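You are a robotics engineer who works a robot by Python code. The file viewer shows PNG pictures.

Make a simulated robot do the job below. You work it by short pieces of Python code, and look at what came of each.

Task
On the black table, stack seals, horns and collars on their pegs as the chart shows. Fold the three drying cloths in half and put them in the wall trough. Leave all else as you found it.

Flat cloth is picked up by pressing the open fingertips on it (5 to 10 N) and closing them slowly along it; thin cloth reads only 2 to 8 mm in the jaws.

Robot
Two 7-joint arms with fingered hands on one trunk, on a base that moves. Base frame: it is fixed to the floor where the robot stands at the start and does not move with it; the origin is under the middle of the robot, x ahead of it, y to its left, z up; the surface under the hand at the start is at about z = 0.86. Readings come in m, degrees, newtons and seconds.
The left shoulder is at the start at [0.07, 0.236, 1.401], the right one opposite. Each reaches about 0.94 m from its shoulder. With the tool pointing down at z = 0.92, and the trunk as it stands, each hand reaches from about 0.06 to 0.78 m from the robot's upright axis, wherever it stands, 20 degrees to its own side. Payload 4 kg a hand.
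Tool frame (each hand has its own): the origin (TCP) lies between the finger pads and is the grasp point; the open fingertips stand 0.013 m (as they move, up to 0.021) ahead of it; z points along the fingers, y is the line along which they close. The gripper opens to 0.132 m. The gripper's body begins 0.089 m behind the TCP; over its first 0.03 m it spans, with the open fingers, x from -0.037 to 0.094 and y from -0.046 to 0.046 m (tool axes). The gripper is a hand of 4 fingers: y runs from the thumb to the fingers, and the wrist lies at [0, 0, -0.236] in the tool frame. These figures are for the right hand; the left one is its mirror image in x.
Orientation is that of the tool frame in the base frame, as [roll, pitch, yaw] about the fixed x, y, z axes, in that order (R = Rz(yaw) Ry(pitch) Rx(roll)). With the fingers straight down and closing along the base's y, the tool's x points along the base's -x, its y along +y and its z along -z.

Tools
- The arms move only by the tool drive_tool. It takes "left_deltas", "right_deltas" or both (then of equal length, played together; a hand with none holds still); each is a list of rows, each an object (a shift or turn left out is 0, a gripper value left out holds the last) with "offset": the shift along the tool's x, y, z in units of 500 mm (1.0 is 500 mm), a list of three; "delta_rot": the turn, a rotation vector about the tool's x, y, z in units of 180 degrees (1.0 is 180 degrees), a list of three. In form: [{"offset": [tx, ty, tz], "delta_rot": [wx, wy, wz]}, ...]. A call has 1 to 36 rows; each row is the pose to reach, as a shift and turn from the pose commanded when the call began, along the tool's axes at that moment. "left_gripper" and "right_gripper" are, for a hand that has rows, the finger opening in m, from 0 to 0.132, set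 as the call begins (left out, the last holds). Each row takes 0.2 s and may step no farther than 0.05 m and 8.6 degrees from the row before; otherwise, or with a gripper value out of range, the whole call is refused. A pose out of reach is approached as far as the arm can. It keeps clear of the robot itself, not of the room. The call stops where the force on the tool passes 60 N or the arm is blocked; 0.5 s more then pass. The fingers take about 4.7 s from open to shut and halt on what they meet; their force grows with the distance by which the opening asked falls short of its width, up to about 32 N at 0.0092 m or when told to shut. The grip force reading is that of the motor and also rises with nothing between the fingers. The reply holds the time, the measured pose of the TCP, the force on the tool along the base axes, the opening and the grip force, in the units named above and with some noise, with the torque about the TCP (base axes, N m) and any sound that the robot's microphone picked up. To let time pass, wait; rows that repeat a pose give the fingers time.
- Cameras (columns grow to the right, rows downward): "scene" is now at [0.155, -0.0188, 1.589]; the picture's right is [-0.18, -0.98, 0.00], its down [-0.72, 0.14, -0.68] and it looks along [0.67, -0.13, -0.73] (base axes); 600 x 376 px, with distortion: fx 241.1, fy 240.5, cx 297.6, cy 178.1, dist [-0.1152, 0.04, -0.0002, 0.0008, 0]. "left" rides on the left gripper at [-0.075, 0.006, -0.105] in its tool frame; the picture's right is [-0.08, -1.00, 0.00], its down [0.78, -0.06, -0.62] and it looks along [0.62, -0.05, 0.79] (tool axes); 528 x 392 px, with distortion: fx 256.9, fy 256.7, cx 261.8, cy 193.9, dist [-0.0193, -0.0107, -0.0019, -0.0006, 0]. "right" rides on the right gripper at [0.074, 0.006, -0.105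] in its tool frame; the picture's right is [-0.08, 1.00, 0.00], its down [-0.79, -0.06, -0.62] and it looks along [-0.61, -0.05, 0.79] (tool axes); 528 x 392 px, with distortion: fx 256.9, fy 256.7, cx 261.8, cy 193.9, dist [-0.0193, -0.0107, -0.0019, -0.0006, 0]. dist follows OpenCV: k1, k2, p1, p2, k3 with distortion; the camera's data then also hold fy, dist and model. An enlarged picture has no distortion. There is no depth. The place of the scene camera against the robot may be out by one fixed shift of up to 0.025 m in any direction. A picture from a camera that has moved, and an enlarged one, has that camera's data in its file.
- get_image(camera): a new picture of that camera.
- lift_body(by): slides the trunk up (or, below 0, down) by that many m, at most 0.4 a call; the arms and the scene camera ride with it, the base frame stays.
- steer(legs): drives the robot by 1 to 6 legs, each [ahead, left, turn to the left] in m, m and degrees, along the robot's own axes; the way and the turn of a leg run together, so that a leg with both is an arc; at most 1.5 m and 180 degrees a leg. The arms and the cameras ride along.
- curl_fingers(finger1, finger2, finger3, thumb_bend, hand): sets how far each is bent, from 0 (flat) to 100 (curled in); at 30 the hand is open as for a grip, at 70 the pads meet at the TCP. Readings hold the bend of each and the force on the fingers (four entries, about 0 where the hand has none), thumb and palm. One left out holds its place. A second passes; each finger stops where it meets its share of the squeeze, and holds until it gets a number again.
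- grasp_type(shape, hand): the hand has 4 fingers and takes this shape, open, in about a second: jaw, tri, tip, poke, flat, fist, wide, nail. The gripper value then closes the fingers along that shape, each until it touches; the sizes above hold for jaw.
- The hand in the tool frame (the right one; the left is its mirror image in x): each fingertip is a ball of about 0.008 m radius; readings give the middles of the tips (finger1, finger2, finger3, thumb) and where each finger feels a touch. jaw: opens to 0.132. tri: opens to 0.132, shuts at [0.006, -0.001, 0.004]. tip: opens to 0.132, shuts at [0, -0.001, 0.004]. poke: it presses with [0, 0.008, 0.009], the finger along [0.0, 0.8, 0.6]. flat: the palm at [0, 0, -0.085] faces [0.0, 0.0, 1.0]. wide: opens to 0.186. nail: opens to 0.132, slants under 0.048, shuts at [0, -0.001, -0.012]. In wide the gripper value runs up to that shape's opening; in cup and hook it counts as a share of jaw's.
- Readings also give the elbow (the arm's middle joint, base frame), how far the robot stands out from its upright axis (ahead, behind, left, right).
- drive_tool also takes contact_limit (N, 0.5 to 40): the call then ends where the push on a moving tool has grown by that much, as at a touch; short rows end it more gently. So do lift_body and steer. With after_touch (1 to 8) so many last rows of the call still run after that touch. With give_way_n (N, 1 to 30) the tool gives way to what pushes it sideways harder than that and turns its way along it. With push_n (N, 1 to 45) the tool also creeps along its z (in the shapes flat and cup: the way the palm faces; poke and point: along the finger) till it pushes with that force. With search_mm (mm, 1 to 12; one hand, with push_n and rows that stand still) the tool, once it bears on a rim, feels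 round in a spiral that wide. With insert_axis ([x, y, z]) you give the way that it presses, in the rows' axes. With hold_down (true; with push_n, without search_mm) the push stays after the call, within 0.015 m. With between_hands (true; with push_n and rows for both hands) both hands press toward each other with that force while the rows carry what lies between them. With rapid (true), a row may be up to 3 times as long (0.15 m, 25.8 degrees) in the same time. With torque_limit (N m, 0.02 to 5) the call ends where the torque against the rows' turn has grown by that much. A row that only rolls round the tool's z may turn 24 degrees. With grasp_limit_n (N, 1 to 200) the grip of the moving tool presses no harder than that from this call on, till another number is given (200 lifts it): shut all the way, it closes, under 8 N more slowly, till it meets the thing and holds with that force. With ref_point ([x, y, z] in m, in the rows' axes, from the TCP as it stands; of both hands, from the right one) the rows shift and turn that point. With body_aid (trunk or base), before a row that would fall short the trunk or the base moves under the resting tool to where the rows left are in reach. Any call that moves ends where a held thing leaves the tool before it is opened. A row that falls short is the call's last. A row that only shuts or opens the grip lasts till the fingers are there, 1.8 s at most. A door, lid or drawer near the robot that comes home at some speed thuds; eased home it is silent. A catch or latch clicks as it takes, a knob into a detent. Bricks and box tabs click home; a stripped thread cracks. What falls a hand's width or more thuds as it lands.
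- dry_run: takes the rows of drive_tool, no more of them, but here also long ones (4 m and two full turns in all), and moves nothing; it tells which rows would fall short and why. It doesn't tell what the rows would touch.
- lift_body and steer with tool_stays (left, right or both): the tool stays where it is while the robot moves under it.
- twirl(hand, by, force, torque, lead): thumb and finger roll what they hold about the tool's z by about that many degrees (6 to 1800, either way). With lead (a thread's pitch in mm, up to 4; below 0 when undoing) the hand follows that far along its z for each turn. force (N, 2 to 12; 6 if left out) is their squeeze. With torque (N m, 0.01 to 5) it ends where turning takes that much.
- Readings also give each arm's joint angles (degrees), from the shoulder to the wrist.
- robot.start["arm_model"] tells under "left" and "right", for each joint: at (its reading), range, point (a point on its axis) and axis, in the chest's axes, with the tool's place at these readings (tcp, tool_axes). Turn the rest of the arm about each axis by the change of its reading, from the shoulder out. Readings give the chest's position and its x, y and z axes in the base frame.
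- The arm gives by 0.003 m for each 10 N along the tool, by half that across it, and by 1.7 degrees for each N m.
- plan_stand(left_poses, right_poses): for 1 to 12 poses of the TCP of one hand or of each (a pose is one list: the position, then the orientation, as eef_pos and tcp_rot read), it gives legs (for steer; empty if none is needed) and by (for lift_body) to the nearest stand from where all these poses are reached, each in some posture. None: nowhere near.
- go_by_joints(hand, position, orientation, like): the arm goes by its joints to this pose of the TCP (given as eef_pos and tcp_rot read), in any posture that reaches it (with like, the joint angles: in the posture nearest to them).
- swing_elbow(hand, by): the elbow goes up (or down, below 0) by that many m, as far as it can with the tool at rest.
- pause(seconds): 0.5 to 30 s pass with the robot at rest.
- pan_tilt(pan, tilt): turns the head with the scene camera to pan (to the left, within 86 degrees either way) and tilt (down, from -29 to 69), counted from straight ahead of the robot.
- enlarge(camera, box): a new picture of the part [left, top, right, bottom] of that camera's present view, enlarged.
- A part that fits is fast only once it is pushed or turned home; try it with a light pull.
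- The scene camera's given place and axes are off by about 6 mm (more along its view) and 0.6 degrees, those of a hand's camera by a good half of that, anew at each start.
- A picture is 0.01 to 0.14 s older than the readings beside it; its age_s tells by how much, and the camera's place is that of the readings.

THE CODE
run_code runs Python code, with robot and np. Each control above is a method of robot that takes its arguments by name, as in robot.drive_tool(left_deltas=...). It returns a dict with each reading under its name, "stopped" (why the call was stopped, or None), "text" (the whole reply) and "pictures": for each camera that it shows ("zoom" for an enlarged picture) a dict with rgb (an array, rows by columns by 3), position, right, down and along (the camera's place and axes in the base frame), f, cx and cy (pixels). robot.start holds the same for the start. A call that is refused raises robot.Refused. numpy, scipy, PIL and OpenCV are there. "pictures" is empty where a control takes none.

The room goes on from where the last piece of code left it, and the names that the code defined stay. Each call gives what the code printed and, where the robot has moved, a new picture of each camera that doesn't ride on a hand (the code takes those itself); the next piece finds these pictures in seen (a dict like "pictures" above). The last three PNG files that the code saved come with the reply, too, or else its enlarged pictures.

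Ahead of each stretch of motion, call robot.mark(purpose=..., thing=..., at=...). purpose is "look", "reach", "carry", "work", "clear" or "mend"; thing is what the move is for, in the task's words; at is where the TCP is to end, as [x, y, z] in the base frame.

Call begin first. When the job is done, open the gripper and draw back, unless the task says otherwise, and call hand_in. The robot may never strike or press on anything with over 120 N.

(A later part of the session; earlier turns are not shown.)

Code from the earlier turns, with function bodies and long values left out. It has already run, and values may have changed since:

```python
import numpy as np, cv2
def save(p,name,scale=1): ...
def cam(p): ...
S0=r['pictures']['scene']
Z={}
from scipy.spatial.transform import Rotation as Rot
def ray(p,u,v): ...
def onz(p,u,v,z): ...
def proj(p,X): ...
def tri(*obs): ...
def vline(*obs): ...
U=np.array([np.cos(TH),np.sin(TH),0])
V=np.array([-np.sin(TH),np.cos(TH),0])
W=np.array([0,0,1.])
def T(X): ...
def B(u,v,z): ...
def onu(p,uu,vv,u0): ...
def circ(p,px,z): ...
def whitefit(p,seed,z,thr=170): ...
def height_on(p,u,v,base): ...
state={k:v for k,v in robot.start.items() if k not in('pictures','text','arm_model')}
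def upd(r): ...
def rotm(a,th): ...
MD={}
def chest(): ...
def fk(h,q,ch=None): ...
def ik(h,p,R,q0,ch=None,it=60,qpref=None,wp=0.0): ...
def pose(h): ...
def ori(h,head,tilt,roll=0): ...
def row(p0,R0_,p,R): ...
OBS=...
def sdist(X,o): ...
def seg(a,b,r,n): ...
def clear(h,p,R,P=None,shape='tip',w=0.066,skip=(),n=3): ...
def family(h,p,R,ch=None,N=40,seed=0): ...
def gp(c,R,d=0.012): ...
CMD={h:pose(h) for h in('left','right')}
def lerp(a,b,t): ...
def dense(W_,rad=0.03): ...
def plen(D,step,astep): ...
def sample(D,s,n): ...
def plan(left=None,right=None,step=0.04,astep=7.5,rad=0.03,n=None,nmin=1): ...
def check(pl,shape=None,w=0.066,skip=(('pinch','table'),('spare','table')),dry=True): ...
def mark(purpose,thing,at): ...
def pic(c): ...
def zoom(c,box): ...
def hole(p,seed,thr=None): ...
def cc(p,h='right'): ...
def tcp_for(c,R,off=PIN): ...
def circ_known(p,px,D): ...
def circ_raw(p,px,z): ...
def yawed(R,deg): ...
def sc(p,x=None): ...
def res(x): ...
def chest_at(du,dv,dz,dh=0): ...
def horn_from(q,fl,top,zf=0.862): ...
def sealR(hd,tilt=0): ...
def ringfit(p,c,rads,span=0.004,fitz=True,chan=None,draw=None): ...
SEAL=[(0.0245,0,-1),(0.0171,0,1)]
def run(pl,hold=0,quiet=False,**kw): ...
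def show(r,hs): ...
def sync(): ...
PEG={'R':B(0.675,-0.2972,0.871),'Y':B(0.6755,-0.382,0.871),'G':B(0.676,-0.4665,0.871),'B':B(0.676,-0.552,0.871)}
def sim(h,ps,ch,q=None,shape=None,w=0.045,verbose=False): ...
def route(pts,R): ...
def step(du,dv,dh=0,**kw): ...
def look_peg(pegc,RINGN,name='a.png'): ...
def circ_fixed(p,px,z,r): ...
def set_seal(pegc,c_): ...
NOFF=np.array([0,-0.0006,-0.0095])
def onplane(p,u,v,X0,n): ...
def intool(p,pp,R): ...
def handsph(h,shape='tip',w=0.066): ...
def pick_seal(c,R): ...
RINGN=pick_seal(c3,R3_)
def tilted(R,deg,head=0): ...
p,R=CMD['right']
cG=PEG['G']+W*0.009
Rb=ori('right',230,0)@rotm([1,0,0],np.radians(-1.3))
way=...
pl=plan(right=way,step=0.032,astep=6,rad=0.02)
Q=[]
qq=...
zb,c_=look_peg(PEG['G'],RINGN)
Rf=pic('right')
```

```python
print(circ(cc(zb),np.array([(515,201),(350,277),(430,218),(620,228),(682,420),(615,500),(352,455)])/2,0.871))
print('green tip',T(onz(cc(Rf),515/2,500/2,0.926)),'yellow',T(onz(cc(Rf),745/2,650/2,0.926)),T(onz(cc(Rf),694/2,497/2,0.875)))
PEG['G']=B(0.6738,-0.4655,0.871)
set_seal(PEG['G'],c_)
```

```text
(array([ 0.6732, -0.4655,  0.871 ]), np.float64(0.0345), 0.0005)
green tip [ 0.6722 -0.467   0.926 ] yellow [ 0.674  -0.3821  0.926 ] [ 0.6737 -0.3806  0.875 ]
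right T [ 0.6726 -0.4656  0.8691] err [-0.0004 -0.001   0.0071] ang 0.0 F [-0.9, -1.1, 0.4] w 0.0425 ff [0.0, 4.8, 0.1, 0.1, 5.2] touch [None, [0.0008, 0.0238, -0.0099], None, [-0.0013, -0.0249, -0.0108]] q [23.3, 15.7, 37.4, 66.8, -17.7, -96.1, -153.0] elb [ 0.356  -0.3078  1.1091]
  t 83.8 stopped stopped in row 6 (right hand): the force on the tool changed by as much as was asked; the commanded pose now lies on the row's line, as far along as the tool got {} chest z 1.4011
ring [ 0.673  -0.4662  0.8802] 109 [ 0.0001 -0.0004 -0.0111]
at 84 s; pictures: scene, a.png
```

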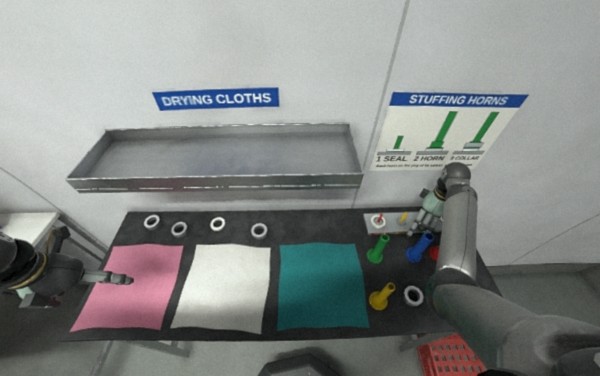

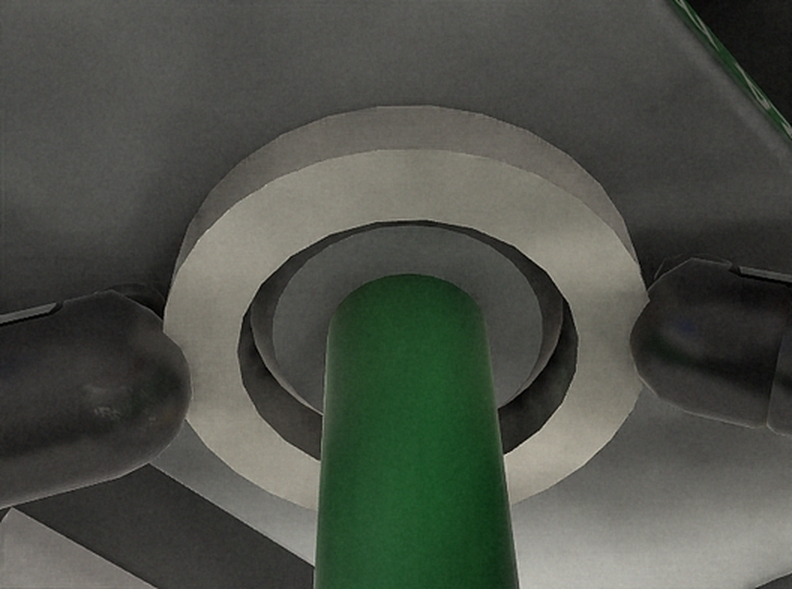

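```python
p,R=CMD['right']
mark('clear','seal',p+W*0.08)
r=run({'right':[(p+W*0.0005,R),(p+W*0.001,R),(p+W*0.002,R)]},right_gripper=0.051)
p,R=CMD['right']
R4_=ori('right',224,0)@rotm([1,0,0],np.radians(-1.3))
way=[(np.r_[p[:2],0.955],R4_),(B(0.678,-0.455,1.015),tilted(R4_,8,-20)),(B(0.585,-0.31,1.04),tilted(R4_,25,-10)),(B(0.552,-0.24,1.035),tilted(R4_,27,0))]
pl=plan(right=way,step=0.04,astep=7,rad=0.02); pl['right']=[(p+W*0.004,R)]+pl['right']
check(pl,w=0.05)
c4=B(0.690,0.258,0.8666)
ent=[(B(0.552,-0.04,1.035),tilted(R4_,27,0)),(B(0.555,0.05,0.99),tilted(R4_,22,10)),(B(0.555,0.20,0.91),tilted(R4_,13,15)),(B(0.56,0.25,0.89),tilted(R4_,9,10)),(B(0.61,0.256,0.875),tilted(R4_,1,0)),(B(0.66,0.257,0.874),R4_),(B(0.69,0.258,0.873),R4_),(B(0.69,0.258,0.855),R4_)]
for dv in (0.18,0.2,0.22): sim('right',ent,chest_at(0.005,dv,0),q=np.array([-5,-12,25,132,-28,-105,-125.]))
print(T(onz(sc(S0),70,197,0.75)),T(onz(sc(S0),70,197,0.86)),T(onz(sc(S0),0,280,0.75)),T(onz(sc(S0),0,280,0.86)))
```

```text
right T [ 0.6729 -0.4644  0.8715] err [0.0003 0.0013 0.0004] ang 0.0 F [0.3, 0.0, 1.3] w 0.0514 ff [0.1, 0.0, 0.0, 0.0, 1.5] touch [None, None, None, [0.0016, -0.0308, -0.0009]] q [23.3, 15.6, 37.4, 67.2, -17.7, -96.5, -153.0] elb [ 0.356  -0.3078  1.1091]
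  t 85.2 stopped None {} chest z 1.4011
right 13 rows; ikerr 0.000 q [  -5.  -20.   27.  139.  -20. -102. -139.] elbow [ 0.1663 -0.1188  1.0686] [((0.008, 3), ('spare', 'hB')), ((0.012, 0), ('pinch', 'pG')), ((0.02, 0), ('pinch', 'wall')), ((0.024, 0), ('spare', 'pY')), ((0.027, 8), ('spare', 'hG'))]
['every row is in reach']
 err 0.000 min [  -9.  -21.  -23.   49.  -36. -101. -131.] max [ 36.  -4.  24. 140. -27. -86. -69.] [((0.006, 6), ('fore', 'trough')), ((0.021, 6), ('fore', 'wall')), ((0.114, 6), ('fore', 'brk2')), ((0.121, 1), ('fore', 'brk1'))]
 err 0.000 min [  -9.  -23.  -21.   53.  -35. -102. -138.] max [ 34.  -4.  29. 140. -24. -88. -72.] [((0.011, 6), ('fore', 'trough')), ((0.021, 6), ('fore', 'wall')), ((0.114, 6), ('fore', 'brk2')), ((0.121, 1), ('fore', 'brk1'))]
 err 0.000 min [  -9.  -23.  -19.   57.  -32. -102. -146.] max [ 31.  -4.  33. 139. -20. -90. -77.] [((0.015, 6), ('fore', 'trough')), ((0.021, 6), ('fore', 'wall')), ((0.114, 6), ('fore', 'brk2')), ((0.121, 1), ('fore', 'brk1'))]
[0.8277 1.0482 0.75  ] [0.74   0.9097 0.86  ] [0.4559 1.0462 0.75  ] [0.4171 0.908  0.86  ]
at 85 s; pictures: scene
```

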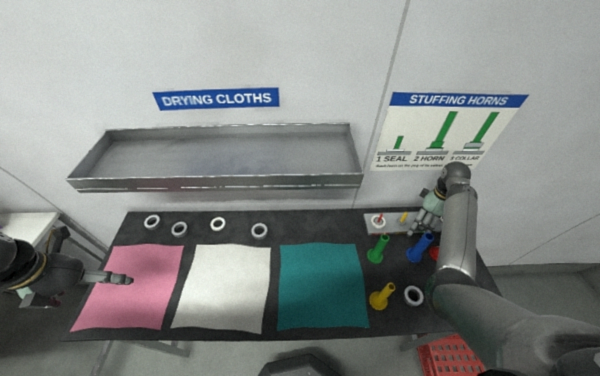

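```python
mark('reach','seal',tcp_for(c4,R4_,NOFF))
r=run(pl)
r=step(0.003,0.20)
Z['k2']=zoom('scene',[180,195,340,260]); save(Z['k2'],'a.png',2)
q=sc(Z['k2']); c4,n=ringfit(q,c4,SEAL,span=0.006,fitz=False,draw='a.png'); print(T(c4),n)
way=[(B(0.555,0.05,0.99),tilted(R4_,22,10)),(B(0.555,0.20,0.91),tilted(R4_,13,15)),(B(0.56,T(c4)[1],0.89),tilted(R4_,9,10)),(B(0.61,T(c4)[1],0.874),tilted(R4_,1,0)),(tcp_for(c4+W*0.016,R4_,NOFF),R4_)]
pl=plan(right=way,step=0.036,astep=6,rad=0.02); check(pl,w=0.05)
```

```text
right T [ 0.5524 -0.2404  1.0344] err [ 0.0004 -0.0004 -0.0006] ang 0.2 F [0.5, -0.4, -0.9] w 0.0511 ff [0.0, 0.0, 0.1, 0.0, 0.0] touch None q [54.8, 73.5, -68.9, 138.3, -77.0, -40.0, 22.3] elb [ 0.3469 -0.5238  1.3372]
  t 90.7 stopped None {} chest z 1.4008
left T [0.4239 0.6581 1.05  ] err [ 0.004   0.1989 -0.0007] ang 0.1 F [-0.2, -0.2, -0.1] w 0.1318 ff [0.0, 0.1, 0.0, 0.0, 0.0] touch None q [117.0, 80.7, -127.6, 125.6, -72.9, -8.3, -137.3] elb [0.1416 0.789  1.4211]
right T [ 0.556  -0.0413  1.0352] err [0.0036 0.1991 0.0008] ang 0.1 F [0.3, -0.5, -0.2] w 0.0511 ff [0.0, 0.0, 0.0, 0.0, 0.0] touch None q [54.9, 73.4, -68.8, 138.3, -77.2, -39.9, 22.4] elb [ 0.3517 -0.3258  1.337 ]
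  t 92.9 stopped None {} chest z 1.4007
base [0.0818 0.1982 0.    ] 0.4
[0.6913 0.2628 0.8666] 73
right 15 rows; ikerr 0.000 q [ 67.  -3. -82.  30. -74. -17.  -6.] elbow [0.4952 0.0782 1.2694] [((-0.073, 12), ('fore', 'trough')), ((0.002, 14), ('fore', 'wall')), ((0.007, 14), ('pinch', 'wall')), ((0.009, 14), ('box', 'wall')), ((0.01, 14), ('body', 'wall'))]
['every row is in reach']
at 93 s; pictures: scene, a.png
```

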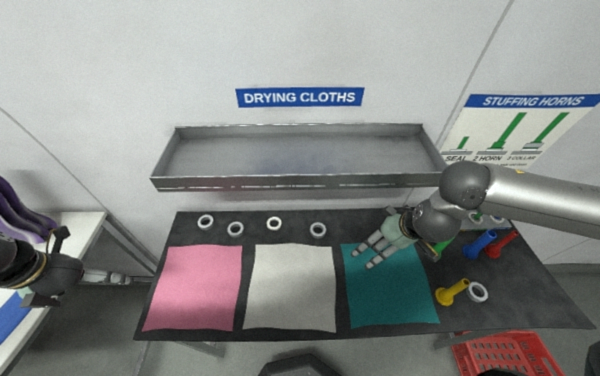

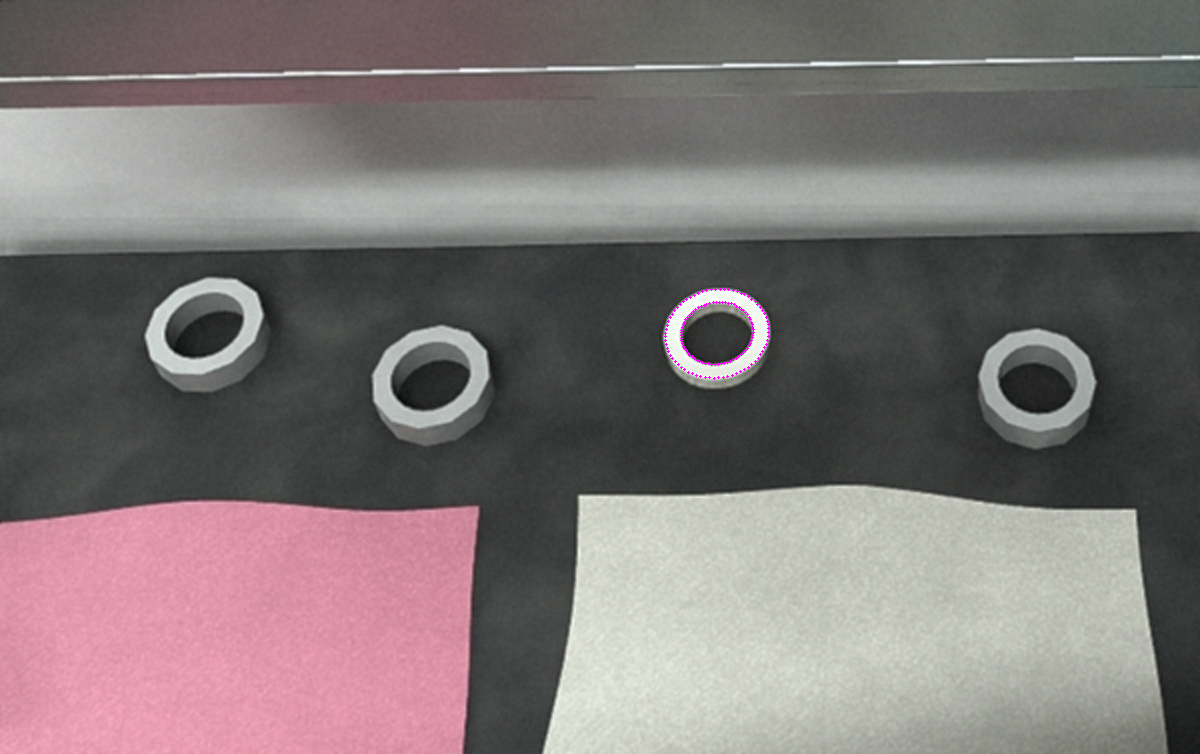

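```python
way=[(B(0.55,0.05,0.99),tilted(R4_,22,10)),(B(0.55,0.21,0.915),tilted(R4_,14,15)),(B(0.555,0.258,0.895),tilted(R4_,11,10))]
pl=plan(right=way,step=0.04,astep=6,rad=0.03); check(pl,w=0.05)
mark('reach','seal',tcp_for(c4,R4_,NOFF))
r=run(pl)
ez=state['right_elbow'][2]
if ez>1.10:
    r=upd(robot.swing_elbow(hand='right',by=float(1.05-ez))); show(r,['right']); sync()
way=[(B(0.61,T(c4)[1],0.874),tilted(R4_,1,0)),(tcp_for(c4+W*0.016,R4_,NOFF),R4_)]
pl=plan(right=way,step=0.03,astep=6,rad=0.02); check(pl,w=0.05)
```

```text
right 10 rows; ikerr 0.000 q [ 58.  16. -83.  90. -81. -40.  33.] elbow [ 0.4872 -0.0409  1.2227] [((-0.019, 9), ('fore', 'trough')), ((0.014, 0), ('pinch', 'brk1')), ((0.027, 0), ('body', 'trough')), ((0.027, 0), ('box', 'trough')), ((0.033, 9), ('upper', 'trough'))]
['every row is in reach']
right T [0.5509 0.2569 0.8961] err [-0.0041 -0.0011  0.0011] ang 0.1 F [0.2, -0.3, -0.2] w 0.0511 ff [0.1, 0.0, 0.1, 0.0, 0.0] touch None q [70.3, 14.9, -100.7, 93.4, -71.4, -29.6, 41.0] elb [ 0.5164 -0.0321  1.2801]
  t 95.3 stopped None {'the right forearm leant on something, up to 15 N': ''} chest z 1.4012
right T [0.5319 0.2713 0.8989] err [-0.019   0.0144  0.0028] ang 2.1 F [0.2, -0.4, -0.1] w 0.0511 ff [0.1, 0.0, 0.0, 0.0, 0.0] touch None q [58.0, 15.1, -84.5, 94.1, -82.8, -40.1, 36.9] elb [ 0.4895 -0.0356  1.2209]
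  t 97.4 stopped stopped (right hand): the arm was blocked (forearm on something outside); the commanded pose is now the measured one {'right hand out of reach, approached as far as the arm can': 'row 1', 'the right forearm leant on something, up to 64 N': '', 'hardest press of base, trunk or arm so far': '61 N', 'stops so far': 1} chest z 1.4008
right 7 rows; ikerr 0.000 q [ 67.  -3. -85.  31. -73. -15.  -5.] elbow [0.4964 0.0782 1.2718] [((-0.074, 4), ('fore', 'trough')), ((0.004, 6), ('fore', 'wall')), ((0.007, 6), ('pinch', 'wall')), ((0.009, 6), ('box', 'wall')), ((0.01, 6), ('body', 'wall'))]
['every row is in reach']
at 97 s; hardest press of base, trunk or arm so far: 61 N; pictures: scene
```

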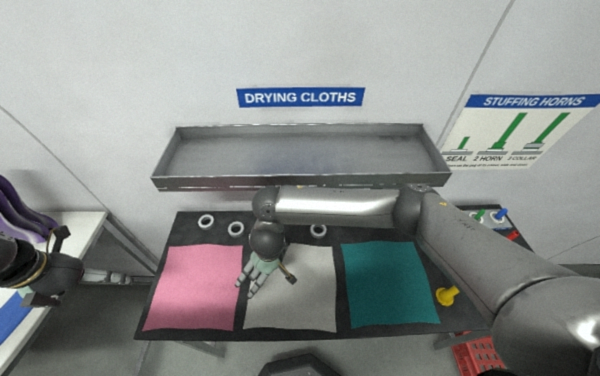

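```python
def selfmotion(h,p,R,q,target_dir=-1,ch=None,shape=None,w=0.05,steps=60):
    out=[]; q=np.array(q,float)
    for i in range(steps):
        x,Rx,P,A=fk(h,q,ch); J=np.vstack([np.cross(A,x-P).T,0.3*A.T]); nv=np.linalg.svd(J)[2][-1]
        dz=(np.cross(A[:3],P[3]-P[:3]).T@nv[:3])[2]
        if i==0: nv*=np.sign(dz)*target_dir
        else: nv*=np.sign(nv@prev)
        prev=nv; q2=q+nv*5
        if (q2<MD[h]['rng'][:,0]).any() or (q2>MD[h]['rng'][:,1]).any(): out.append(('limit',np.round(q2))); break
        q,e,a,P=ik(h,p,R,q2,ch)
        out.append((np.round(q),T(P[3]),[c for c in clear(h,p,R,P,shape or state[h+'_shape'],w,n=80) if c[1] in('fore','upper')][:1]))
        if i>2 and (P[3][2]-zp)*target_dir<0: break
        zp=P[3][2]
    return out
q0=np.array(state['right_joint angles'])
for (u,v,z_,tl,hd) in [(0.49,0.27,0.95,25,50),(0.52,0.27,0.95,30,30),(0.50,0.27,0.93,22,20)]:
    R=tilted(R4_,tl,hd); p=B(u,v,z_); pl=plan(right=[(p,R)],step=0.03); q=q0
    print('---',u,v,z_,tl,hd)
    for p_,R_ in pl['right']:
        q,e,a,P=ik('right',p_,R_,q); print(' ',np.round(q),clear('right',p_,R_,P,'nail',0.05,n=2))
    for o in selfmotion('right',p,R,q)[::4]: print(o)
zt=zoom('scene',[140,110,460,200]); save(zt,'a.png',2)
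```

```text
--- 0.49 0.27 0.95 25 50
  [ 57.  20. -83. 103. -79. -42.  37.] [(0.021, 'fore', 'trough'), (0.038, 'upper', 'trough')]
  [ 55.  25. -82. 111. -75. -45.  37.] [(0.041, 'fore', 'trough'), (0.045, 'upper', 'trough')]
  [ 53.  30. -81. 118. -69. -48.  35.] [(0.056, 'upper', 'trough'), (0.061, 'fore', 'trough')]
(array([ 50.,  29., -78., 118., -71., -49.,  34.]), array([ 0.4556, -0.1228,  1.2023]), [(0.06, 'fore', 'trough')])
(array([ 39.,  27., -65., 117., -79., -53.,  29.]), array([ 0.4208, -0.1164,  1.16  ]), [(0.056, 'fore', 'trough')])
--- 0.52 0.27 0.95 30 30
  [ 57.  19. -85. 102. -80. -45.  39.] [(0.024, 'fore', 'trough'), (0.035, 'upper', 'trough')]
  [ 57.  22. -85. 109. -77. -52.  40.] [(0.039, 'upper', 'trough'), (0.047, 'fore', 'trough')]
  [ 56.  25. -86. 116. -72. -58.  39.] [(0.045, 'upper', 'trough'), (0.058, 'fore', 'trough')]
(array([ 53.,  26., -83., 116., -73., -60.,  37.]), array([ 0.4673, -0.0989,  1.2076]), [(0.053, 'upper', 'trough')])
(array([ 42.,  24., -70., 115., -79., -65.,  30.]), array([ 0.4308, -0.0996,  1.1638]), [(0.063, 'fore', 'trough')])
('limit', array([ 31.,  21., -57., 114., -84., -70.,  23.]))
--- 0.5 0.27 0.93 22 20
  [ 57.  17. -86. 102. -83. -46.  44.] [(0.034, 'spare', 'table'), (0.035, 'fore', 'trough')]
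  [ 60.  17. -91. 110. -84. -51.  54.] [(0.029, 'upper', 'trough'), (0.042, 'fore', 'trough')]
('limit', array([ 57.,  17., -88., 109., -86., -53.,  52.]))
at 97 s; hardest press of base, trunk or arm so far: 61 N; pictures: a.png
```

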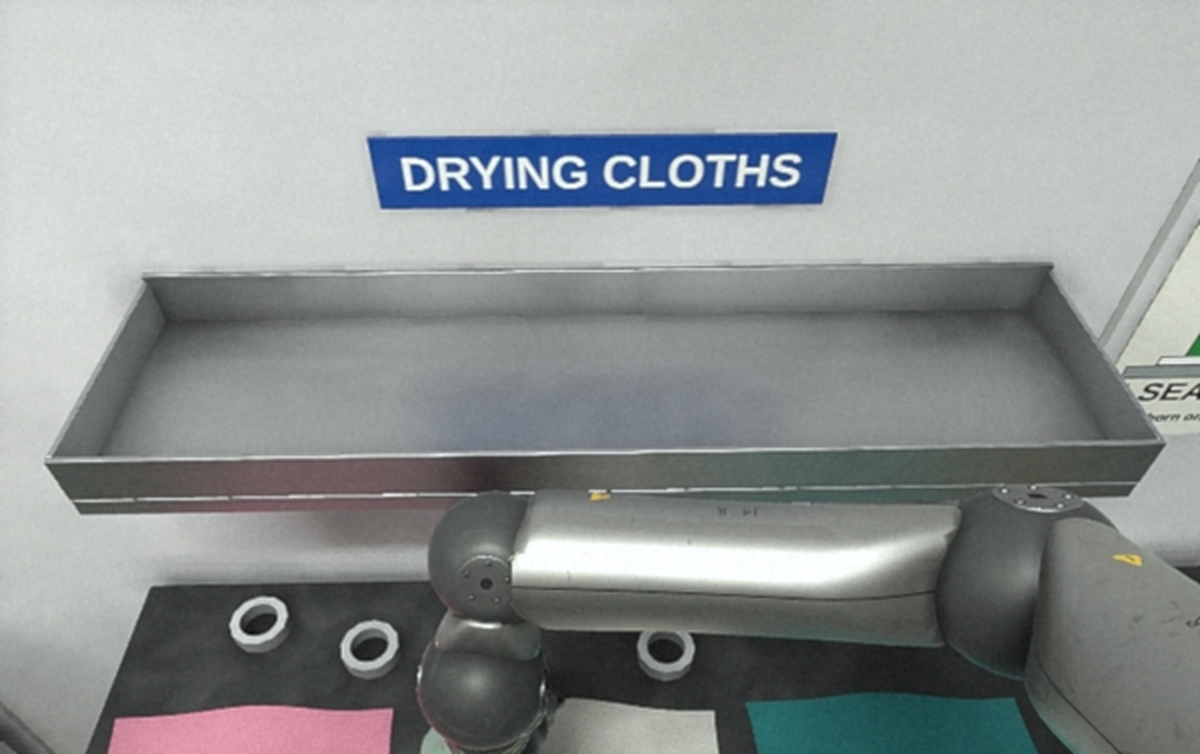

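```python
for (u,v,z_,tl,hd) in [(0.52,0.30,0.96,35,55),(0.53,0.32,0.97,42,55),(0.52,0.33,0.96,35,70),(0.54,0.34,0.98,50,55)]:
    R=tilted(R4_,tl,hd); p=B(u,v,z_); pl=plan(right=[(p,R)],step=0.03); q=q0; mc=9
    print('---',u,v,z_,tl,hd)
    for p_,R_ in pl['right']:
        q,e,a,P=ik('right',p_,R_,q); cl=clear('right',p_,R_,P,'nail',0.05,n=1); print('  ',np.round(q),cl)
    o=selfmotion('right',p,R,q)
    for x in o[::4]+o[-1:]: print(x)
print('trough',T(tri((sc(zt),1166/2,441/2),(sc(Z['tr']),643/2,516/2))[0]),T(tri((sc(zt),45/2,461/2),(sc(Z['tl']),205/2,523/2))[0]),T(tri((sc(zt),1129/2,495/2),(sc(Z['tr']),612/2,653/2))[0]),T(tri((sc(zt),80/2,515/2),(sc(Z['tl']),328/2,655/2))[0]),T(tri((sc(zt),1053/2,264/2),(sc(Z['tr']),538/2,126/2))[0]),T(tri((sc(zt),142/2,274/2),(sc(Z['tl']),537/2,138/2))[0]))
```

```text
--- 0.52 0.3 0.96 35 55
   [ 57.  18. -83.  98. -79. -41.  35.] [(0.008, 'fore', 'trough')]
   [ 55.  23. -82. 105. -72. -44.  32.] [(0.021, 'fore', 'trough')]
   [ 53.  28. -81. 111. -62. -46.  25.] [(0.035, 'fore', 'trough')]
   [ 51.  32. -81. 115. -52. -47.  19.] [(0.048, 'fore', 'trough')]
   [ 50.  34. -81. 117. -46. -47.  15.] [(0.055, 'fore', 'trough')]
(array([ 47.,  34., -78., 117., -48., -48.,  13.]), array([ 0.4395, -0.1511,  1.1978]), [(0.054, 'fore', 'trough')])
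(array([ 36.,  32., -64., 117., -54., -51.,   6.]), array([ 0.4031, -0.1462,  1.1572]), [(0.054, 'fore', 'trough')])
(array([ 25.,  27., -51., 116., -59., -55.,  -1.]), array([ 0.3619, -0.131 ,  1.1199]), [(0.055, 'fore', 'trough')])
(array([ 16.,  20., -39., 115., -64., -60., -10.]), array([ 0.3167, -0.1041,  1.0882]), [(0.058, 'fore', 'trough')])
(array([  8.,  12., -28., 115., -69., -65., -19.]), array([ 0.27  , -0.0657,  1.0655]), [(0.064, 'fore', 'trough')])
(array([  1.,   2., -18., 115., -71., -70., -31.]), array([ 0.2254, -0.0196,  1.0547]), [(0.076, 'fore', 'trough')])
(array([ -3.,  -4., -13., 115., -69., -74., -42.]), array([0.1959, 0.0139, 1.0546]), [(0.088, 'fore', 'trough')])
--- 0.53 0.32 0.97 42 55
   [ 57.  18. -84.  97. -79. -41.  35.] [(0.007, 'fore', 'trough')]
   [ 56.  22. -82. 104. -71. -44.  31.] [(0.019, 'fore', 'trough')]
   [ 53.  27. -82. 109. -62. -47.  25.] [(0.031, 'fore', 'trough')]
   [ 51.  31. -82. 114. -49. -48.  16.] [(0.046, 'fore', 'trough')]
   [ 49.  34. -83. 116. -37. -48.   7.] [(0.059, 'fore', 'trough')]
   [ 48.  36. -84. 117. -30. -47.   3.] [(0.066, 'fore', 'trough')]
(array([ 45.,  36., -81., 117., -32., -48.,   1.]), array([ 0.4316, -0.1604,  1.1944]), [(0.066, 'fore', 'trough')])
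(array([ 34.,  34., -67., 117., -36., -50.,  -7.]), array([ 0.3936, -0.1576,  1.1551]), [(0.069, 'fore', 'trough')])
(array([ 23.,  29., -54., 117., -41., -53., -15.]), array([ 0.3506, -0.1446,  1.1188]), [(0.073, 'fore', 'trough')])
(array([ 13.,  23., -42., 116., -45., -56., -25.]), array([ 0.3033, -0.1201,  1.0876]), [(0.08, 'fore', 'trough')])
(array([  5.,  15., -32., 116., -47., -60., -36.]), array([ 0.2539, -0.0837,  1.0649]), [(0.09, 'fore', 'trough')])
(array([ -2.,   5., -22., 116., -48., -63., -49.]), array([ 0.2067, -0.038 ,  1.0537]), [(0.095, 'fore', 'trough')])
(array([ -7.,  -2., -17., 116., -47., -66., -59.]), array([ 0.1753, -0.0013,  1.0535]), [(0.095, 'fore', 'trough')])
--- 0.52 0.33 0.96 35 70
   [ 57.  17. -83.  96. -79. -40.  34.] [(0.003, 'fore', 'trough')]
   [ 56.  21. -81. 101. -73. -40.  31.] [(0.007, 'fore', 'trough')]
   [ 54.  24. -79. 105. -67. -39.  26.] [(0.012, 'fore', 'trough')]
   [ 52.  28. -78. 108. -59. -38.  21.] [(0.018, 'fore', 'trough')]
   [ 50.  30. -77. 110. -53. -37.  17.] [(0.024, 'fore', 'trough')]
   [ 49.  31. -76. 111. -50. -36.  15.] [(0.027, 'fore', 'trough')]
(array([ 46.,  31., -73., 111., -51., -37.,  13.]), array([ 0.4422, -0.1331,  1.1906]), [(0.026, 'fore', 'trough')])
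(array([ 36.,  27., -60., 110., -59., -41.,   7.]), array([ 0.408 , -0.1229,  1.1507]), [(0.025, 'fore', 'trough')])
(array([ 26.,  22., -47., 109., -66., -46.,   1.]), array([ 0.3699, -0.1018,  1.1151]), [(0.023, 'fore', 'trough')])
(array([ 18.,  15., -35., 108., -74., -52.,  -5.]), array([ 0.3298, -0.0691,  1.0865]), [(0.023, 'fore', 'trough')])
(array([ 12.,   6., -24., 107., -81., -59., -12.]), array([ 0.2908, -0.0256,  1.0682]), [(0.025, 'fore', 'trough')])
('limit', array([  9.,   1., -18., 106., -85., -63., -15.]))
--- 0.54 0.34 0.98 50 55
   [ 57.  17. -84.  97. -79. -42.  35.] [(0.007, 'fore', 'trough')]
   [ 56.  22. -83. 103. -71. -45.  30.] [(0.018, 'fore', 'trough')]
   [ 54.  26. -82. 108. -60. -47.  23.] [(0.03, 'fore', 'trough')]
   [ 51.  30. -83. 112. -47. -48.  14.] [(0.044, 'fore', 'trough')]
   [ 49.  34. -85. 115. -31. -48.   3.] [(0.06, 'fore', 'trough')]
   [ 48.  36. -87. 116. -17. -46.  -6.] [(0.075, 'fore', 'trough')]
   [ 47.  36. -89. 116. -11. -45. -11.] [(0.078, 'box', 'trough')]
(array([ 44.,  36., -85., 116., -12., -45., -13.]), array([ 0.4246, -0.1654,  1.1899]), [(0.084, 'fore', 'trough')])
(array([ 33.,  35., -72., 116., -17., -46., -20.]), array([ 0.3855, -0.1645,  1.1524]), [(0.089, 'fore', 'trough')])
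(array([ 22.,  31., -59., 116., -21., -47., -29.]), array([ 0.3415, -0.1535,  1.1178]), [(0.096, 'fore', 'trough')])
(array([ 11.,  25., -47., 116., -26., -49., -38.]), array([ 0.2932, -0.1309,  1.0877]), [(0.101, 'fore', 'trough')])
(array([  3.,  17., -35., 116., -30., -52., -48.]), array([ 0.2427, -0.0953,  1.0652]), [(0.101, 'fore', 'trough')])
(array([ -5.,   7., -26., 116., -34., -54., -60.]), array([ 0.1939, -0.0476,  1.0538]), [(0.101, 'fore', 'trough')])
(array([ -8.,   1., -21., 116., -35., -56., -66.]), array([ 0.1716, -0.0202,  1.0532]), [(0.101, 'fore', 'trough')])
trough [ 0.5856 -0.1537  1.2206] [0.5811 0.5017 1.2222] [ 0.5847 -0.1539  1.1725] [0.5834 0.5049 1.1706] [ 0.7631 -0.1541  1.2245] [0.756  0.5015 1.2278]
at 97 s; hardest press of base, trunk or arm so far: 61 N; pictures: none, as the robot has not moved
```

```python
def check(pl,shape=None,w=0.066,skip=(('pinch','table'),('spare','table')),dry=True,lim=0.002):
    ok=True
    for h,ps in pl.items():
        q=np.array(state[h+'_joint angles']); worst={}; bad=0; Q=[]
        for i,(p,R) in enumerate(ps):
            q,e,a,P=ik(h,p,R,q); bad=max(bad,e+np.radians(a)*0.3); Q.append(q)
            for d,k,nm in clear(h,p,R,P,shape or state[h+'_shape'],w,skip,8):
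                if d<worst.get((k,nm),(9,))[0]: worst[(k,nm)]=(d,i)
        ws=sorted([(v,k) for k,v in worst.items()])
        mg=np.minimum(np.array(Q)-MD[h]['rng'][:,0],MD[h]['rng'][:,1]-np.array(Q)).min(0)
        print(h,len(ps),'rows; ikerr %.3f'%bad,'q',np.round(q),'margins',np.round(mg),'elbow',T(P[3]),[(v[0],v[1],k[0],k[1]) for v,k in ws[:5]])
        ok&=ws[0][0][0]>=lim and bad<0.003
    if dry:
        r=robot.dry_run(**{h+'_deltas':[row(*CMD[h],p,R) for p,R in v[:36]] for h,v in pl.items()})
        t=[l for l in r['text'].split('\n') if 'fingertips' not in l]; print(t); ok&=t==['every row is in reach']
    return ok
p,R=CMD['right']
Rm=tilted(R4_,35,55)
pl=plan(right=[(p-U*0.02+W*0.01,R),(B(0.515,0.30,0.96),Rm)],step=0.025,rad=0.01)
assert check(pl,w=0.05)
mark('mend','seal',B(0.515,0.30,0.96))
r=run(pl)
o=selfmotion('right',*CMD['right'],state['right_joint angles']); print(o[0],o[-1],min(x[2][0][0] for x in o if len(x)==3))
assert min(x[2][0][0] for x in o if len(x)==3)>0.035
r=upd(robot.swing_elbow(hand='right',by=float(1.065-state['right_elbow'][2]))); show(r,['right']); sync()
way=[(B(0.555,0.262,0.895),tilted(R4_,11,10)),(B(0.61,T(c4)[1],0.874),tilted(R4_,1,0)),(tcp_for(c4+W*0.016,R4_,NOFF),R4_)]
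pl=plan(right=way,step=0.03,astep=6,rad=0.02); print(check(pl,w=0.05))
```

```text
right 6 rows; ikerr 0.000 q [ 49.  34. -81. 118. -47. -48.  15.] margins [112.  38.  62.  26.   0.  67. 133.] elbow [ 0.4467 -0.1509  1.207 ] [(0.011, 0, 'fore', 'trough'), (0.033, 0, 'upper', 'trough'), (0.059, 0, 'wrist', 'trough'), (0.068, 1, 'upper', 'brk1'), (0.075, 0, 'body', 'trough')]
['every row is in reach']
right T [0.514  0.2994 0.9606] err [-0.001  -0.0006  0.0006] ang 0.2 F [0.2, -0.2, -0.4] w 0.0511 ff [0.1, 0.0, 0.0, 0.0, 0.0] touch None q [54.7, 34.3, -87.8, 119.0, -44.1, -47.7, 18.5] elb [ 0.4634 -0.1509  1.226 ]
  t 99.0 stopped None {'hardest press of base, trunk or arm so far': '61 N', 'stops so far': 1} chest z 1.4006
(array([ 52.,  34., -84., 118., -45., -48.,  16.]), array([ 0.454 , -0.1505,  1.2162]), [(0.06, 'fore', 'trough')]) (array([ -3.,  -2., -15., 116., -68., -73., -39.]), array([0.1985, 0.0006, 1.0533]), [(0.091, 'fore', 'trough')]) 0.06
right T [0.514  0.3001 0.9606] err [-0.      0.0007  0.    ] ang 0.3 F [-0.4, 0.2, -0.6] w 0.0511 ff [0.0, 0.0, 0.0, 0.0, 0.0] touch None q [9.3, 15.2, -32.1, 116.7, -67.5, -63.5, -15.4] elb [ 0.2819 -0.0837  1.0699]
  t 100.8 stopped None {'hardest press of base, trunk or arm so far': '61 N', 'stops so far': 1} chest z 1.4011
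right 11 rows; ikerr 0.000 q [ 65.  -3. -76.  28. -74. -23. -10.] margins [ 78.  20.  71.  26.   0.  49. 143.] elbow [0.4915 0.0792 1.2645] [(-0.073, 8, 'fore', 'trough'), (-0.001, 10, 'fore', 'wall'), (0.007, 10, 'pinch', 'wall'), (0.009, 10, 'box', 'wall'), (0.01, 10, 'body', 'wall')]
['every row is in reach']
False
at 101 s; hardest press of base, trunk or arm so far: 61 N; pictures: scene
```

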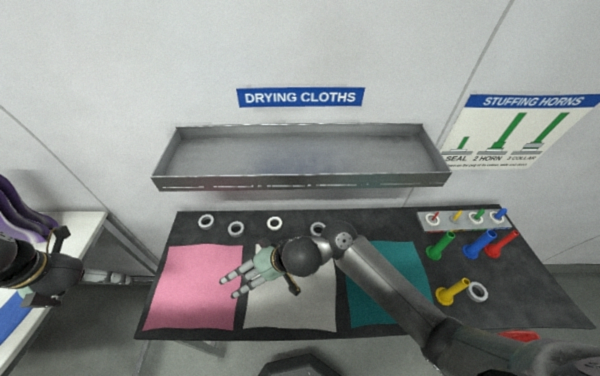

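```python
v4=T(c4)[1]
for mid in [[(B(0.55,0.27,0.945),tilted(R4_,33,15))],[(B(0.55,0.26,0.945),tilted(R4_,33,0))],[(B(0.54,0.24,0.945),tilted(R4_,33,10)),(B(0.565,0.25,0.92),tilted(R4_,22,0))]]:
    way=mid+[(B(0.575,v4,0.897),tilted(R4_,13,0)),(B(0.62,v4,0.874),tilted(R4_,2,0)),(tcp_for(c4+W*0.016,R4_,NOFF),R4_)]
    pl=plan(right=way,step=0.03,astep=6,rad=0.02); print(check(pl,w=0.05,dry=False))
    q=np.array(state['right_joint angles'])
    for p_,R_ in pl['right']:
        q,e,a,P=ik('right',p_,R_,q); print('   ',T(p_),np.round(q),T(P[3]))
```

```text
right 13 rows; ikerr 0.000 q [ 41.  -8. -13.  44. -55. -84. -55.] margins [ 76.  12. 104.  28.  15.  16. 117.] elbow [0.4255 0.0714 1.1648] [(-0.012, 12, 'fore', 'trough'), (0.007, 12, 'pinch', 'wall'), (0.009, 12, 'box', 'wall'), (0.01, 8, 'wrist', 'trough'), (0.01, 12, 'body', 'wall')]
False
    [0.5187 0.2962 0.9585] [ 10.  15. -33. 116. -67. -66. -16.] [ 0.2852 -0.0792  1.0724]
    [0.5273 0.289  0.9548] [ 12.  15. -36. 115. -64. -72. -17.] [ 0.2926 -0.0777  1.0744]
    [0.5359 0.2818 0.9511] [ 14.  16. -41. 114. -60. -77. -18.] [ 0.3048 -0.0795  1.079 ]
    [0.5458 0.2743 0.9448] [ 16.  15. -43. 112. -60. -83. -18.] [ 0.3136 -0.071   1.0809]
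    [0.5563 0.2683 0.9324] [ 14.   8. -36. 106. -65. -88. -22.] [ 0.2995 -0.036   1.0722]
    [0.5633 0.2661 0.9194] [ 12.   1. -27. 100. -68. -93. -29.] [0.283  0.0046 1.0676]
    [0.5707 0.2643 0.9067] [ 12.  -5. -20.  94. -69. -96. -36.] [0.281  0.0372 1.0711]
    [0.583  0.263  0.8941] [ 15.  -9. -15.  86. -69. -99. -41.] [0.2936 0.0608 1.08  ]
    [0.6039 0.2628 0.8823] [ 20. -11. -10.  76. -67. -99. -45.] [0.3215 0.075  1.0947]
    [0.6301 0.2628 0.8744] [ 27. -11.  -8.  65. -65. -96. -48.] [0.3585 0.077  1.1144]
    [0.6577 0.2631 0.8735] [ 34.  -9. -10.  56. -61. -91. -50.] [0.3903 0.0726 1.1344]
    [0.6797 0.2632 0.8733] [ 39.  -8. -12.  49. -58. -87. -53.] [0.4141 0.071  1.1537]
    [0.6908 0.2633 0.8731] [ 41.  -8. -13.  44. -55. -84. -55.] [0.4255 0.0714 1.1648]
right 14 rows; ikerr 0.000 q [ 42.  -7. -14.  43. -58. -83. -52.] margins [ 77.  11. 110.  28.   9.  15. 120.] elbow [0.43   0.0703 1.169 ] [(-0.016, 13, 'fore', 'trough'), (0.007, 13, 'pinch', 'wall'), (0.009, 9, 'wrist', 'trough'), (0.009, 13, 'box', 'wall'), (0.01, 13, 'body', 'wall')]
False
    [0.5175 0.2962 0.9591] [ 11.  14. -33. 116. -68. -67. -15.] [ 0.286  -0.0763  1.0722]
    [0.5239 0.289  0.9563] [ 12.  13. -34. 115. -71. -73. -13.] [ 0.2916 -0.0655  1.0722]
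    [0.5304 0.2819 0.9535] [ 13.  11. -35. 113. -74. -80. -12.] [ 0.2936 -0.0518  1.0713]
    [0.5368 0.2747 0.9507] [ 13.   9. -36. 111. -75. -87. -12.] [ 0.2946 -0.0397  1.0707]
    [0.5442 0.2674 0.9464] [ 14.   7. -37. 109. -75. -93. -12.] [ 0.2965 -0.0278  1.0709]
    [0.5551 0.2613 0.9343] [ 13.   3. -34. 104. -75. -98. -17.] [ 0.2929 -0.0056  1.07  ]
    [0.5628 0.2614 0.9204] [ 13.  -2. -27.  98. -74. -98. -25.] [0.285  0.0197 1.0697]
    [0.5704 0.2621 0.9071] [ 13.  -6. -20.  93. -74. -99. -31.] [0.2841 0.0445 1.0734]
    [0.5826 0.2627 0.8944] [  16.  -10.  -14.   85.  -73. -100.  -37.] [0.2959 0.0652 1.0819]
    [0.6034 0.2628 0.8825] [ 21. -12.  -9.  75. -71. -99. -42.] [0.3246 0.0773 1.0968]
    [0.6297 0.2628 0.8745] [ 28. -11.  -8.  64. -68. -95. -44.] [0.3631 0.0772 1.1173]
    [0.6575 0.2631 0.8735] [ 35.  -9. -11.  55. -65. -90. -47.] [0.3954 0.0715 1.1379]
    [0.6797 0.2632 0.8733] [ 40.  -8. -13.  47. -60. -85. -50.] [0.4189 0.0697 1.1577]
    [0.6908 0.2633 0.8731] [ 42.  -7. -14.  43. -58. -83. -52.] [0.43   0.0703 1.169 ]
right 13 rows; ikerr 0.000 q [ 41.  -8. -13.  45. -55. -85. -55.] margins [ 76.  12. 107.  28.  14.  16. 117.] elbow [0.4253 0.0715 1.1646] [(-0.012, 12, 'fore', 'trough'), (0.007, 12, 'pinch', 'wall'), (0.008, 8, 'wrist', 'trough'), (0.009, 12, 'box', 'wall'), (0.01, 12, 'body', 'wall')]
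False
    [0.5172 0.2926 0.9587] [ 10.  15. -33. 116. -68. -67. -15.] [ 0.2841 -0.0807  1.0724]
    [0.5231 0.279  0.9551] [ 11.  15. -35. 116. -68. -73. -15.] [ 0.2879 -0.0802  1.0734]
    [0.529  0.2654 0.9516] [ 12.  16. -38. 116. -67. -79. -15.] [ 0.2931 -0.0811  1.0752]
    [0.5354 0.252  0.9476] [ 13.  16. -40. 115. -66. -84. -14.] [ 0.2998 -0.0808  1.0774]
    [0.5466 0.244  0.9382] [ 12.  11. -36. 111. -69. -91. -18.] [ 0.2891 -0.0511  1.0698]
    [0.5589 0.2479 0.9256] [ 10.   2. -28. 104. -70. -96. -27.] [ 0.2767 -0.0055  1.0652]
    [0.5685 0.2547 0.9116] [ 11.  -4. -22.  96. -70. -98. -34.] [0.2778 0.0298 1.069 ]
    [0.5786 0.2613 0.8972] [ 14.  -8. -16.  89. -69. -99. -40.] [0.2883 0.0556 1.077 ]
    [0.5994 0.2628 0.8845] [ 19. -11. -11.  78. -67. -99. -45.] [0.3149 0.0728 1.0913]
    [0.6265 0.2628 0.875 ] [ 27. -11.  -8.  66. -65. -96. -48.] [0.3535 0.0774 1.1116]
    [0.6557 0.263  0.8736] [ 33.  -9. -10.  57. -61. -91. -50.] [0.3878 0.0729 1.1326]
    [0.6791 0.2632 0.8733] [ 39.  -8. -12.  49. -58. -87. -53.] [0.4132 0.071  1.1529]
    [0.6908 0.2633 0.8731] [ 41.  -8. -13.  45. -55. -85. -55.] [0.4253 0.0715 1.1646]
at 101 s; hardest press of base, trunk or arm so far: 61 N; pictures: none, as the robot has not moved
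```

```python
for dv,dz in [(0,-0.05),(0.05,0),(0.06,-0.03),(0.07,-0.04)]:
    p,R=CMD['right']; sv=CMD['right']; CMD['right']=(p+W*dz+V*dv,R)
    way=[(B(0.55,0.275,0.935),tilted(R4_,30,12)),(B(0.575,v4,0.897),tilted(R4_,13,0)),(B(0.62,v4,0.874),tilted(R4_,2,0)),(tcp_for(c4+W*0.016,R4_,NOFF),R4_),(tcp_for(c4,R4_,NOFF),R4_)]
    pl=plan(right=way,step=0.03,astep=6,rad=0.02); CMD['right']=sv
    ch=chest_at(0,dv,dz); print(dv,dz); q=sim('right',pl['right'],ch); print('   ',np.round(q),T(fk('right',q,ch)[2][3]))
```

```text
0 -0.05
 err 0.000 min [ 11.   0. -96.  41. -84. -71. -12.] max [ 74.  22. -32. 115. -72.  -5.  57.] [((-0.074, 11), ('fore', 'trough')), ((0.004, 4), ('upper', 'trough')), ((0.011, 11), ('fore', 'wall')), ((0.046, 3), ('upper', 'brk1'))]
    [ 74.   0. -95.  41. -74.  -5.   6.] [0.5105 0.0619 1.2516]
0.05 0
 err 0.000 min [   7.  -13.  -34.   48.  -84. -104.  -53.] max [ 38.  15.   3. 116. -62. -66. -11.] [((-0.0, 11), ('fore', 'trough')), ((0.02, 12), ('fore', 'wall')), ((0.101, 12), ('upper', 'trough')), ((0.109, 8), ('fore', 'brk2'))]
    [ 38.  -3. -11.  48. -62. -84. -53.] [0.42   0.092  1.1502]
0.06 -0.03
 err 0.000 min [   2.  -18.  -32.   56.  -84. -110.  -60.] max [ 35.  15.   9. 116. -62. -66.  -5.] [((0.01, 7), ('fore', 'trough')), ((0.02, 12), ('fore', 'wall')), ((0.109, 8), ('fore', 'brk2')), ((0.129, 12), ('upper', 'trough'))]
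    [ 35.  -7.  -0.  56. -62. -95. -59.] [0.4013 0.117  1.108 ]
0.07 -0.04
 err 0.000 min [ 11.  13. -92.  54. -84. -70. -12.] max [ 71.  29. -31. 119. -72. -12.  51.] [((-0.074, 9), ('fore', 'trough')), ((0.004, 12), ('fore', 'wall')), ((0.007, 10), ('upper', 'trough')), ((0.063, 4), ('upper', 'brk1'))]
    [ 70.  13. -89.  54. -75. -12.   4.] [0.5158 0.0554 1.2462]
at 101 s; hardest press of base, trunk or arm so far: 61 N; pictures: none, as the robot has not moved
```

```python
def jline(h,q0,q1,ch=None,shape=None,w=0.05,n=15):
    worst={}; zs=[]
    for t in np.linspace(0,1,n):
        x,R,P,A=fk(h,np.array(q0)+(np.array(q1)-q0)*t,ch); zs.append(T(x))
        for d,k,nm in clear(h,x,R,P,shape or state[h+'_shape'],w,n=6):
            worst[(k,nm)]=min(worst.get((k,nm),9),d)
    return sorted([(v,k) for k,v in worst.items()])[:4],np.array(zs)
for dz in (0,-0.04):
    ch=chest_at(0,0,dz)
    pe=B(0.555,0.262,0.925); Re=tilted(R4_,18,25)
    for j5 in (-15,-30,-45):
        q,e,a,P=ik('right',pe,Re,[5,-10,-15,100,j5,-98,-80],ch,it=40,qpref=None)
        sv=CMD['right']; CMD['right']=(pe,Re)
        pl=plan(right=[(B(0.575,v4,0.895),tilted(R4_,12,15)),(B(0.62,v4,0.874),tilted(R4_,2,0)),(tcp_for(c4+W*0.016,R4_,NOFF),R4_),(tcp_for(c4,R4_,NOFF),R4_)],step=0.03,astep=6,rad=0.02); CMD['right']=sv
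        print(dz,np.round(q),T(P[3])); q2=sim('right',pl['right'],ch,q=q); print('    ',np.round(q2),T(fk('right',q2,ch)[2][3]))
        w_,zs=jline('right',state['right_joint angles'],q,ch); print('    jline',w_,zs[::3,2])
```

```text
0 [  3.  -1. -27. 107. -20. -93. -79.] [0.2312 0.0034 1.0568]
 err 0.000 min [  5. -11. -26.  53. -20. -97. -90.] max [ 34.  -2. -13. 103. -18. -89. -79.] [((0.011, 1), ('fore', 'trough')), ((0.02, 6), ('fore', 'wall')), ((0.109, 3), ('fore', 'brk2')), ((0.135, 6), ('upper', 'trough'))]
     [ 34. -10. -13.  53. -18. -89. -90.] [0.3876 0.0817 1.1357]
    jline [(0.046, ('fore', 'trough')), (0.046, ('spare', 'table')), (0.046, ('wrist', 'trough')), (0.055, ('body', 'trough'))] [0.9626 0.9648 0.9606 0.9504 0.9358]
0 [  3.  -2. -24. 107. -30. -93. -72.] [0.2306 0.011  1.0573]
 err 0.000 min [  6. -10. -24.  52. -29. -97. -83.] max [ 35.  -3. -12. 102. -25. -88. -72.] [((0.011, 1), ('fore', 'trough')), ((0.02, 6), ('fore', 'wall')), ((0.109, 3), ('fore', 'brk2')), ((0.129, 6), ('upper', 'trough'))]
     [ 35. -10. -13.  52. -25. -88. -83.] [0.393  0.079  1.1388]
    jline [(0.046, ('fore', 'trough')), (0.046, ('spare', 'table')), (0.046, ('wrist', 'trough')), (0.055, ('body', 'trough'))] [0.9626 0.9637 0.9591 0.9492 0.9353]
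0 [  3.  -4. -21. 106. -39. -94. -65.] [0.2313 0.0196 1.0583]
 err 0.000 min [  6. -10. -21.  50. -39. -97. -77.] max [ 36.  -4. -11. 101. -32. -87. -66.] [((0.008, 5), ('fore', 'trough')), ((0.02, 6), ('fore', 'wall')), ((0.109, 3), ('fore', 'brk2')), ((0.122, 6), ('upper', 'trough'))]
     [ 36.  -9. -13.  50. -32. -87. -77.] [0.3996 0.0765 1.1431]
    jline [(0.046, ('fore', 'trough')), (0.046, ('spare', 'table')), (0.046, ('wrist', 'trough')), (0.055, ('body', 'trough'))] [0.9626 0.9627 0.9577 0.9481 0.9349]
-0.04 [   4.   -4.  -25.  112.  -20. -100.  -81.] [0.2316 0.0232 1.0188]
 err 0.000 min [   6.  -12.  -24.   60.  -20. -103.  -91.] max [ 33.  -5. -11. 107. -17. -96. -81.] [((0.011, 1), ('fore', 'trough')), ((0.02, 6), ('fore', 'wall')), ((0.109, 3), ('fore', 'brk2')), ((0.123, 1), ('upper', 'table'))]
     [ 33. -11. -12.  60. -17. -96. -91.] [0.382  0.0862 1.0933]
    jline [(0.046, ('fore', 'trough')), (0.046, ('spare', 'table')), (0.046, ('wrist', 'trough')), (0.055, ('body', 'trough'))] [0.9226 0.9347 0.9398 0.9379 0.9309]
-0.04 [   3.   -7.  -21.  111.  -30. -100.  -75.] [0.2269 0.0369 1.0203]
 err 0.000 min [   6.  -12.  -21.   59.  -30. -103.  -85.] max [ 33.  -7.  -9. 107. -25. -95. -75.] [((0.011, 1), ('fore', 'trough')), ((0.02, 6), ('fore', 'wall')), ((0.109, 3), ('fore', 'brk2')), ((0.125, 1), ('upper', 'table'))]
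     [ 33. -11. -10.  59. -25. -95. -85.] [0.386  0.0855 1.096 ]
    jline [(0.045, ('fore', 'trough')), (0.045, ('wrist', 'trough')), (0.046, ('spare', 'table')), (0.055, ('body', 'trough'))] [0.9226 0.9342 0.9392 0.9376 0.9309]
-0.04 [   3.   -9.  -17.  110.  -40. -101.  -70.] [0.2237 0.052  1.0228]
 err 0.000 min [   5.  -13.  -17.   58.  -40. -104.  -78.] max [ 34. -10.  -8. 106. -33. -95. -69.] [((0.011, 1), ('fore', 'trough')), ((0.02, 6), ('fore', 'wall')), ((0.109, 3), ('fore', 'brk2')), ((0.127, 1), ('upper', 'table'))]
     [ 34. -11.  -9.  58. -33. -95. -78.] [0.3911 0.0848 1.0996]
    jline [(0.046, ('fore', 'trough')), (0.046, ('spare', 'table')), (0.046, ('wrist', 'trough')), (0.055, ('body', 'trough'))] [0.9226 0.9339 0.9389 0.9374 0.9309]
at 101 s; hardest press of base, trunk or arm so far: 61 N; pictures: none, as the robot has not moved
```

```python
def goj(h,p,R,like):
    r=upd(robot.go_by_joints(hand=h,position=list(map(float,p)),orientation=list(map(float,Rot.from_matrix(R).as_euler('xyz',degrees=True))),like=list(map(float,like))))
    CMD[h]=(p,R); show(r,[h]); sync(); return r
def lift(by,**kw):
    r=upd(robot.lift_body(by=float(by),**kw)); show(r,['right']); sync(); return r
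mark('reach','seal',tcp_for(c4,R4_,NOFF))
r=lift(-0.04)
r=goj('right',pe,Re,[4,-4,-25,112,-20,-100,-81])
pl=plan(right=[(B(0.572,v4,0.893),tilted(R4_,12,15)),(B(0.62,v4,0.874),tilted(R4_,2,0)),(tcp_for(c4+W*0.016,R4_,NOFF),R4_)],step=0.028,astep=6,rad=0.02)
print(check(pl,w=0.05))
```

```text
right T [0.5134 0.2992 0.9206] err [-0.0006 -0.0009 -0.04  ] ang 0.2 F [-0.1, -0.6, -0.5] w 0.0511 ff [0.1, 0.0, 0.0, 0.0, 0.0] touch None q [9.2, 15.4, -32.3, 116.9, -67.1, -63.7, -15.4] elb [ 0.2819 -0.0847  1.03  ]
  t 101.9 stopped None {'hardest press of base, trunk or arm so far': '61 N', 'stops so far': 1} chest z 1.3608
right T [0.5542 0.2625 0.9249] err [-0.0008  0.0005 -0.0001] ang 0.1 F [0.3, -0.1, -0.3] w 0.0511 ff [0.0, 0.0, 0.1, 0.0, 0.1] touch None q [3.3, -3.7, -25.2, 112.6, -20.6, -100.1, -80.1] elb [0.2317 0.0195 1.017 ]
  t 103.9 stopped None {'hardest press of base, trunk or arm so far': '61 N', 'stops so far': 1} chest z 1.3608
right 7 rows; ikerr 0.000 q [ 33. -12. -11.  63. -18. -98. -91.] margins [ 72.  11. 123.  36.  64.  12.  81.] elbow [0.3814 0.0886 1.0933] [(0.007, 6, 'pinch', 'wall'), (0.009, 6, 'box', 'wall'), (0.01, 6, 'body', 'wall'), (0.011, 2, 'fore', 'trough'), (0.011, 2, 'wrist', 'trough')]
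['every row is in reach']
True
at 104 s; hardest press of base, trunk or arm so far: 61 N; pictures: scene
```

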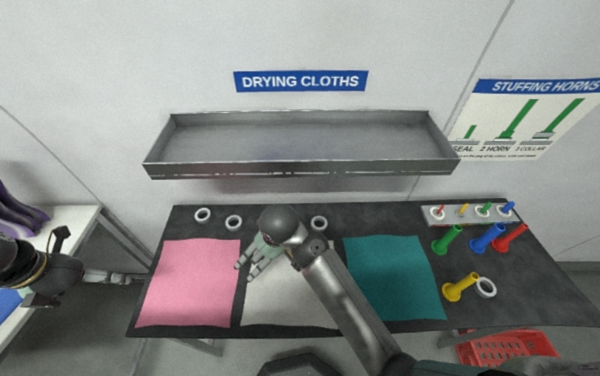

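```python
pl=plan(right=[(B(0.572,v4,0.893),tilted(R4_,12,15)),(B(0.62,v4,0.874),tilted(R4_,2,0)),(tcp_for(c4+W*0.016-U*0.005,R4_,NOFF),R4_)],step=0.026,astep=6,rad=0.02)
assert check(pl,w=0.05,dry=False)
r=run(pl)
za=zoom('right',[170,100,350,235])
c4,n=ringfit(cc(za),c4,SEAL,span=0.006,draw='a.png'); print(T(c4),n, pose('right')[1].T@(c4-pose('right')[0]))
Rf=pic('right'); save(Rf,'b.png',2)
```

```text
right 8 rows; ikerr 0.000 q [ 32. -12. -11.  64. -18. -99. -91.] margins [ 71.  11. 122.  36.  64.  12.  81.] elbow [0.3768 0.0882 1.0899] [(0.009, 2, 'fore', 'trough'), (0.009, 2, 'wrist', 'trough'), (0.012, 7, 'pinch', 'wall'), (0.014, 7, 'box', 'wall'), (0.015, 7, 'body', 'wall')]
right T [0.6866 0.2628 0.8731] err [ 0.0008 -0.0005 -0.    ] ang 0.0 F [0.0, -0.4, -0.3] w 0.0511 ff [0.0, 0.0, 0.0, 0.0, 0.0] touch None q [30.4, -11.3, -16.0, 67.2, 0.1, -99.6, -105.3] elb [0.3724 0.0846 1.0839]
  t 107.1 stopped None {'hardest press of base, trunk or arm so far': '61 N', 'stops so far': 1} chest z 1.3608
[0.6955 0.2633 0.8667] 141 [-0.0067 -0.006   0.0062]
at 107 s; hardest press of base, trunk or arm so far: 61 N; pictures: scene, a.png, b.png
```

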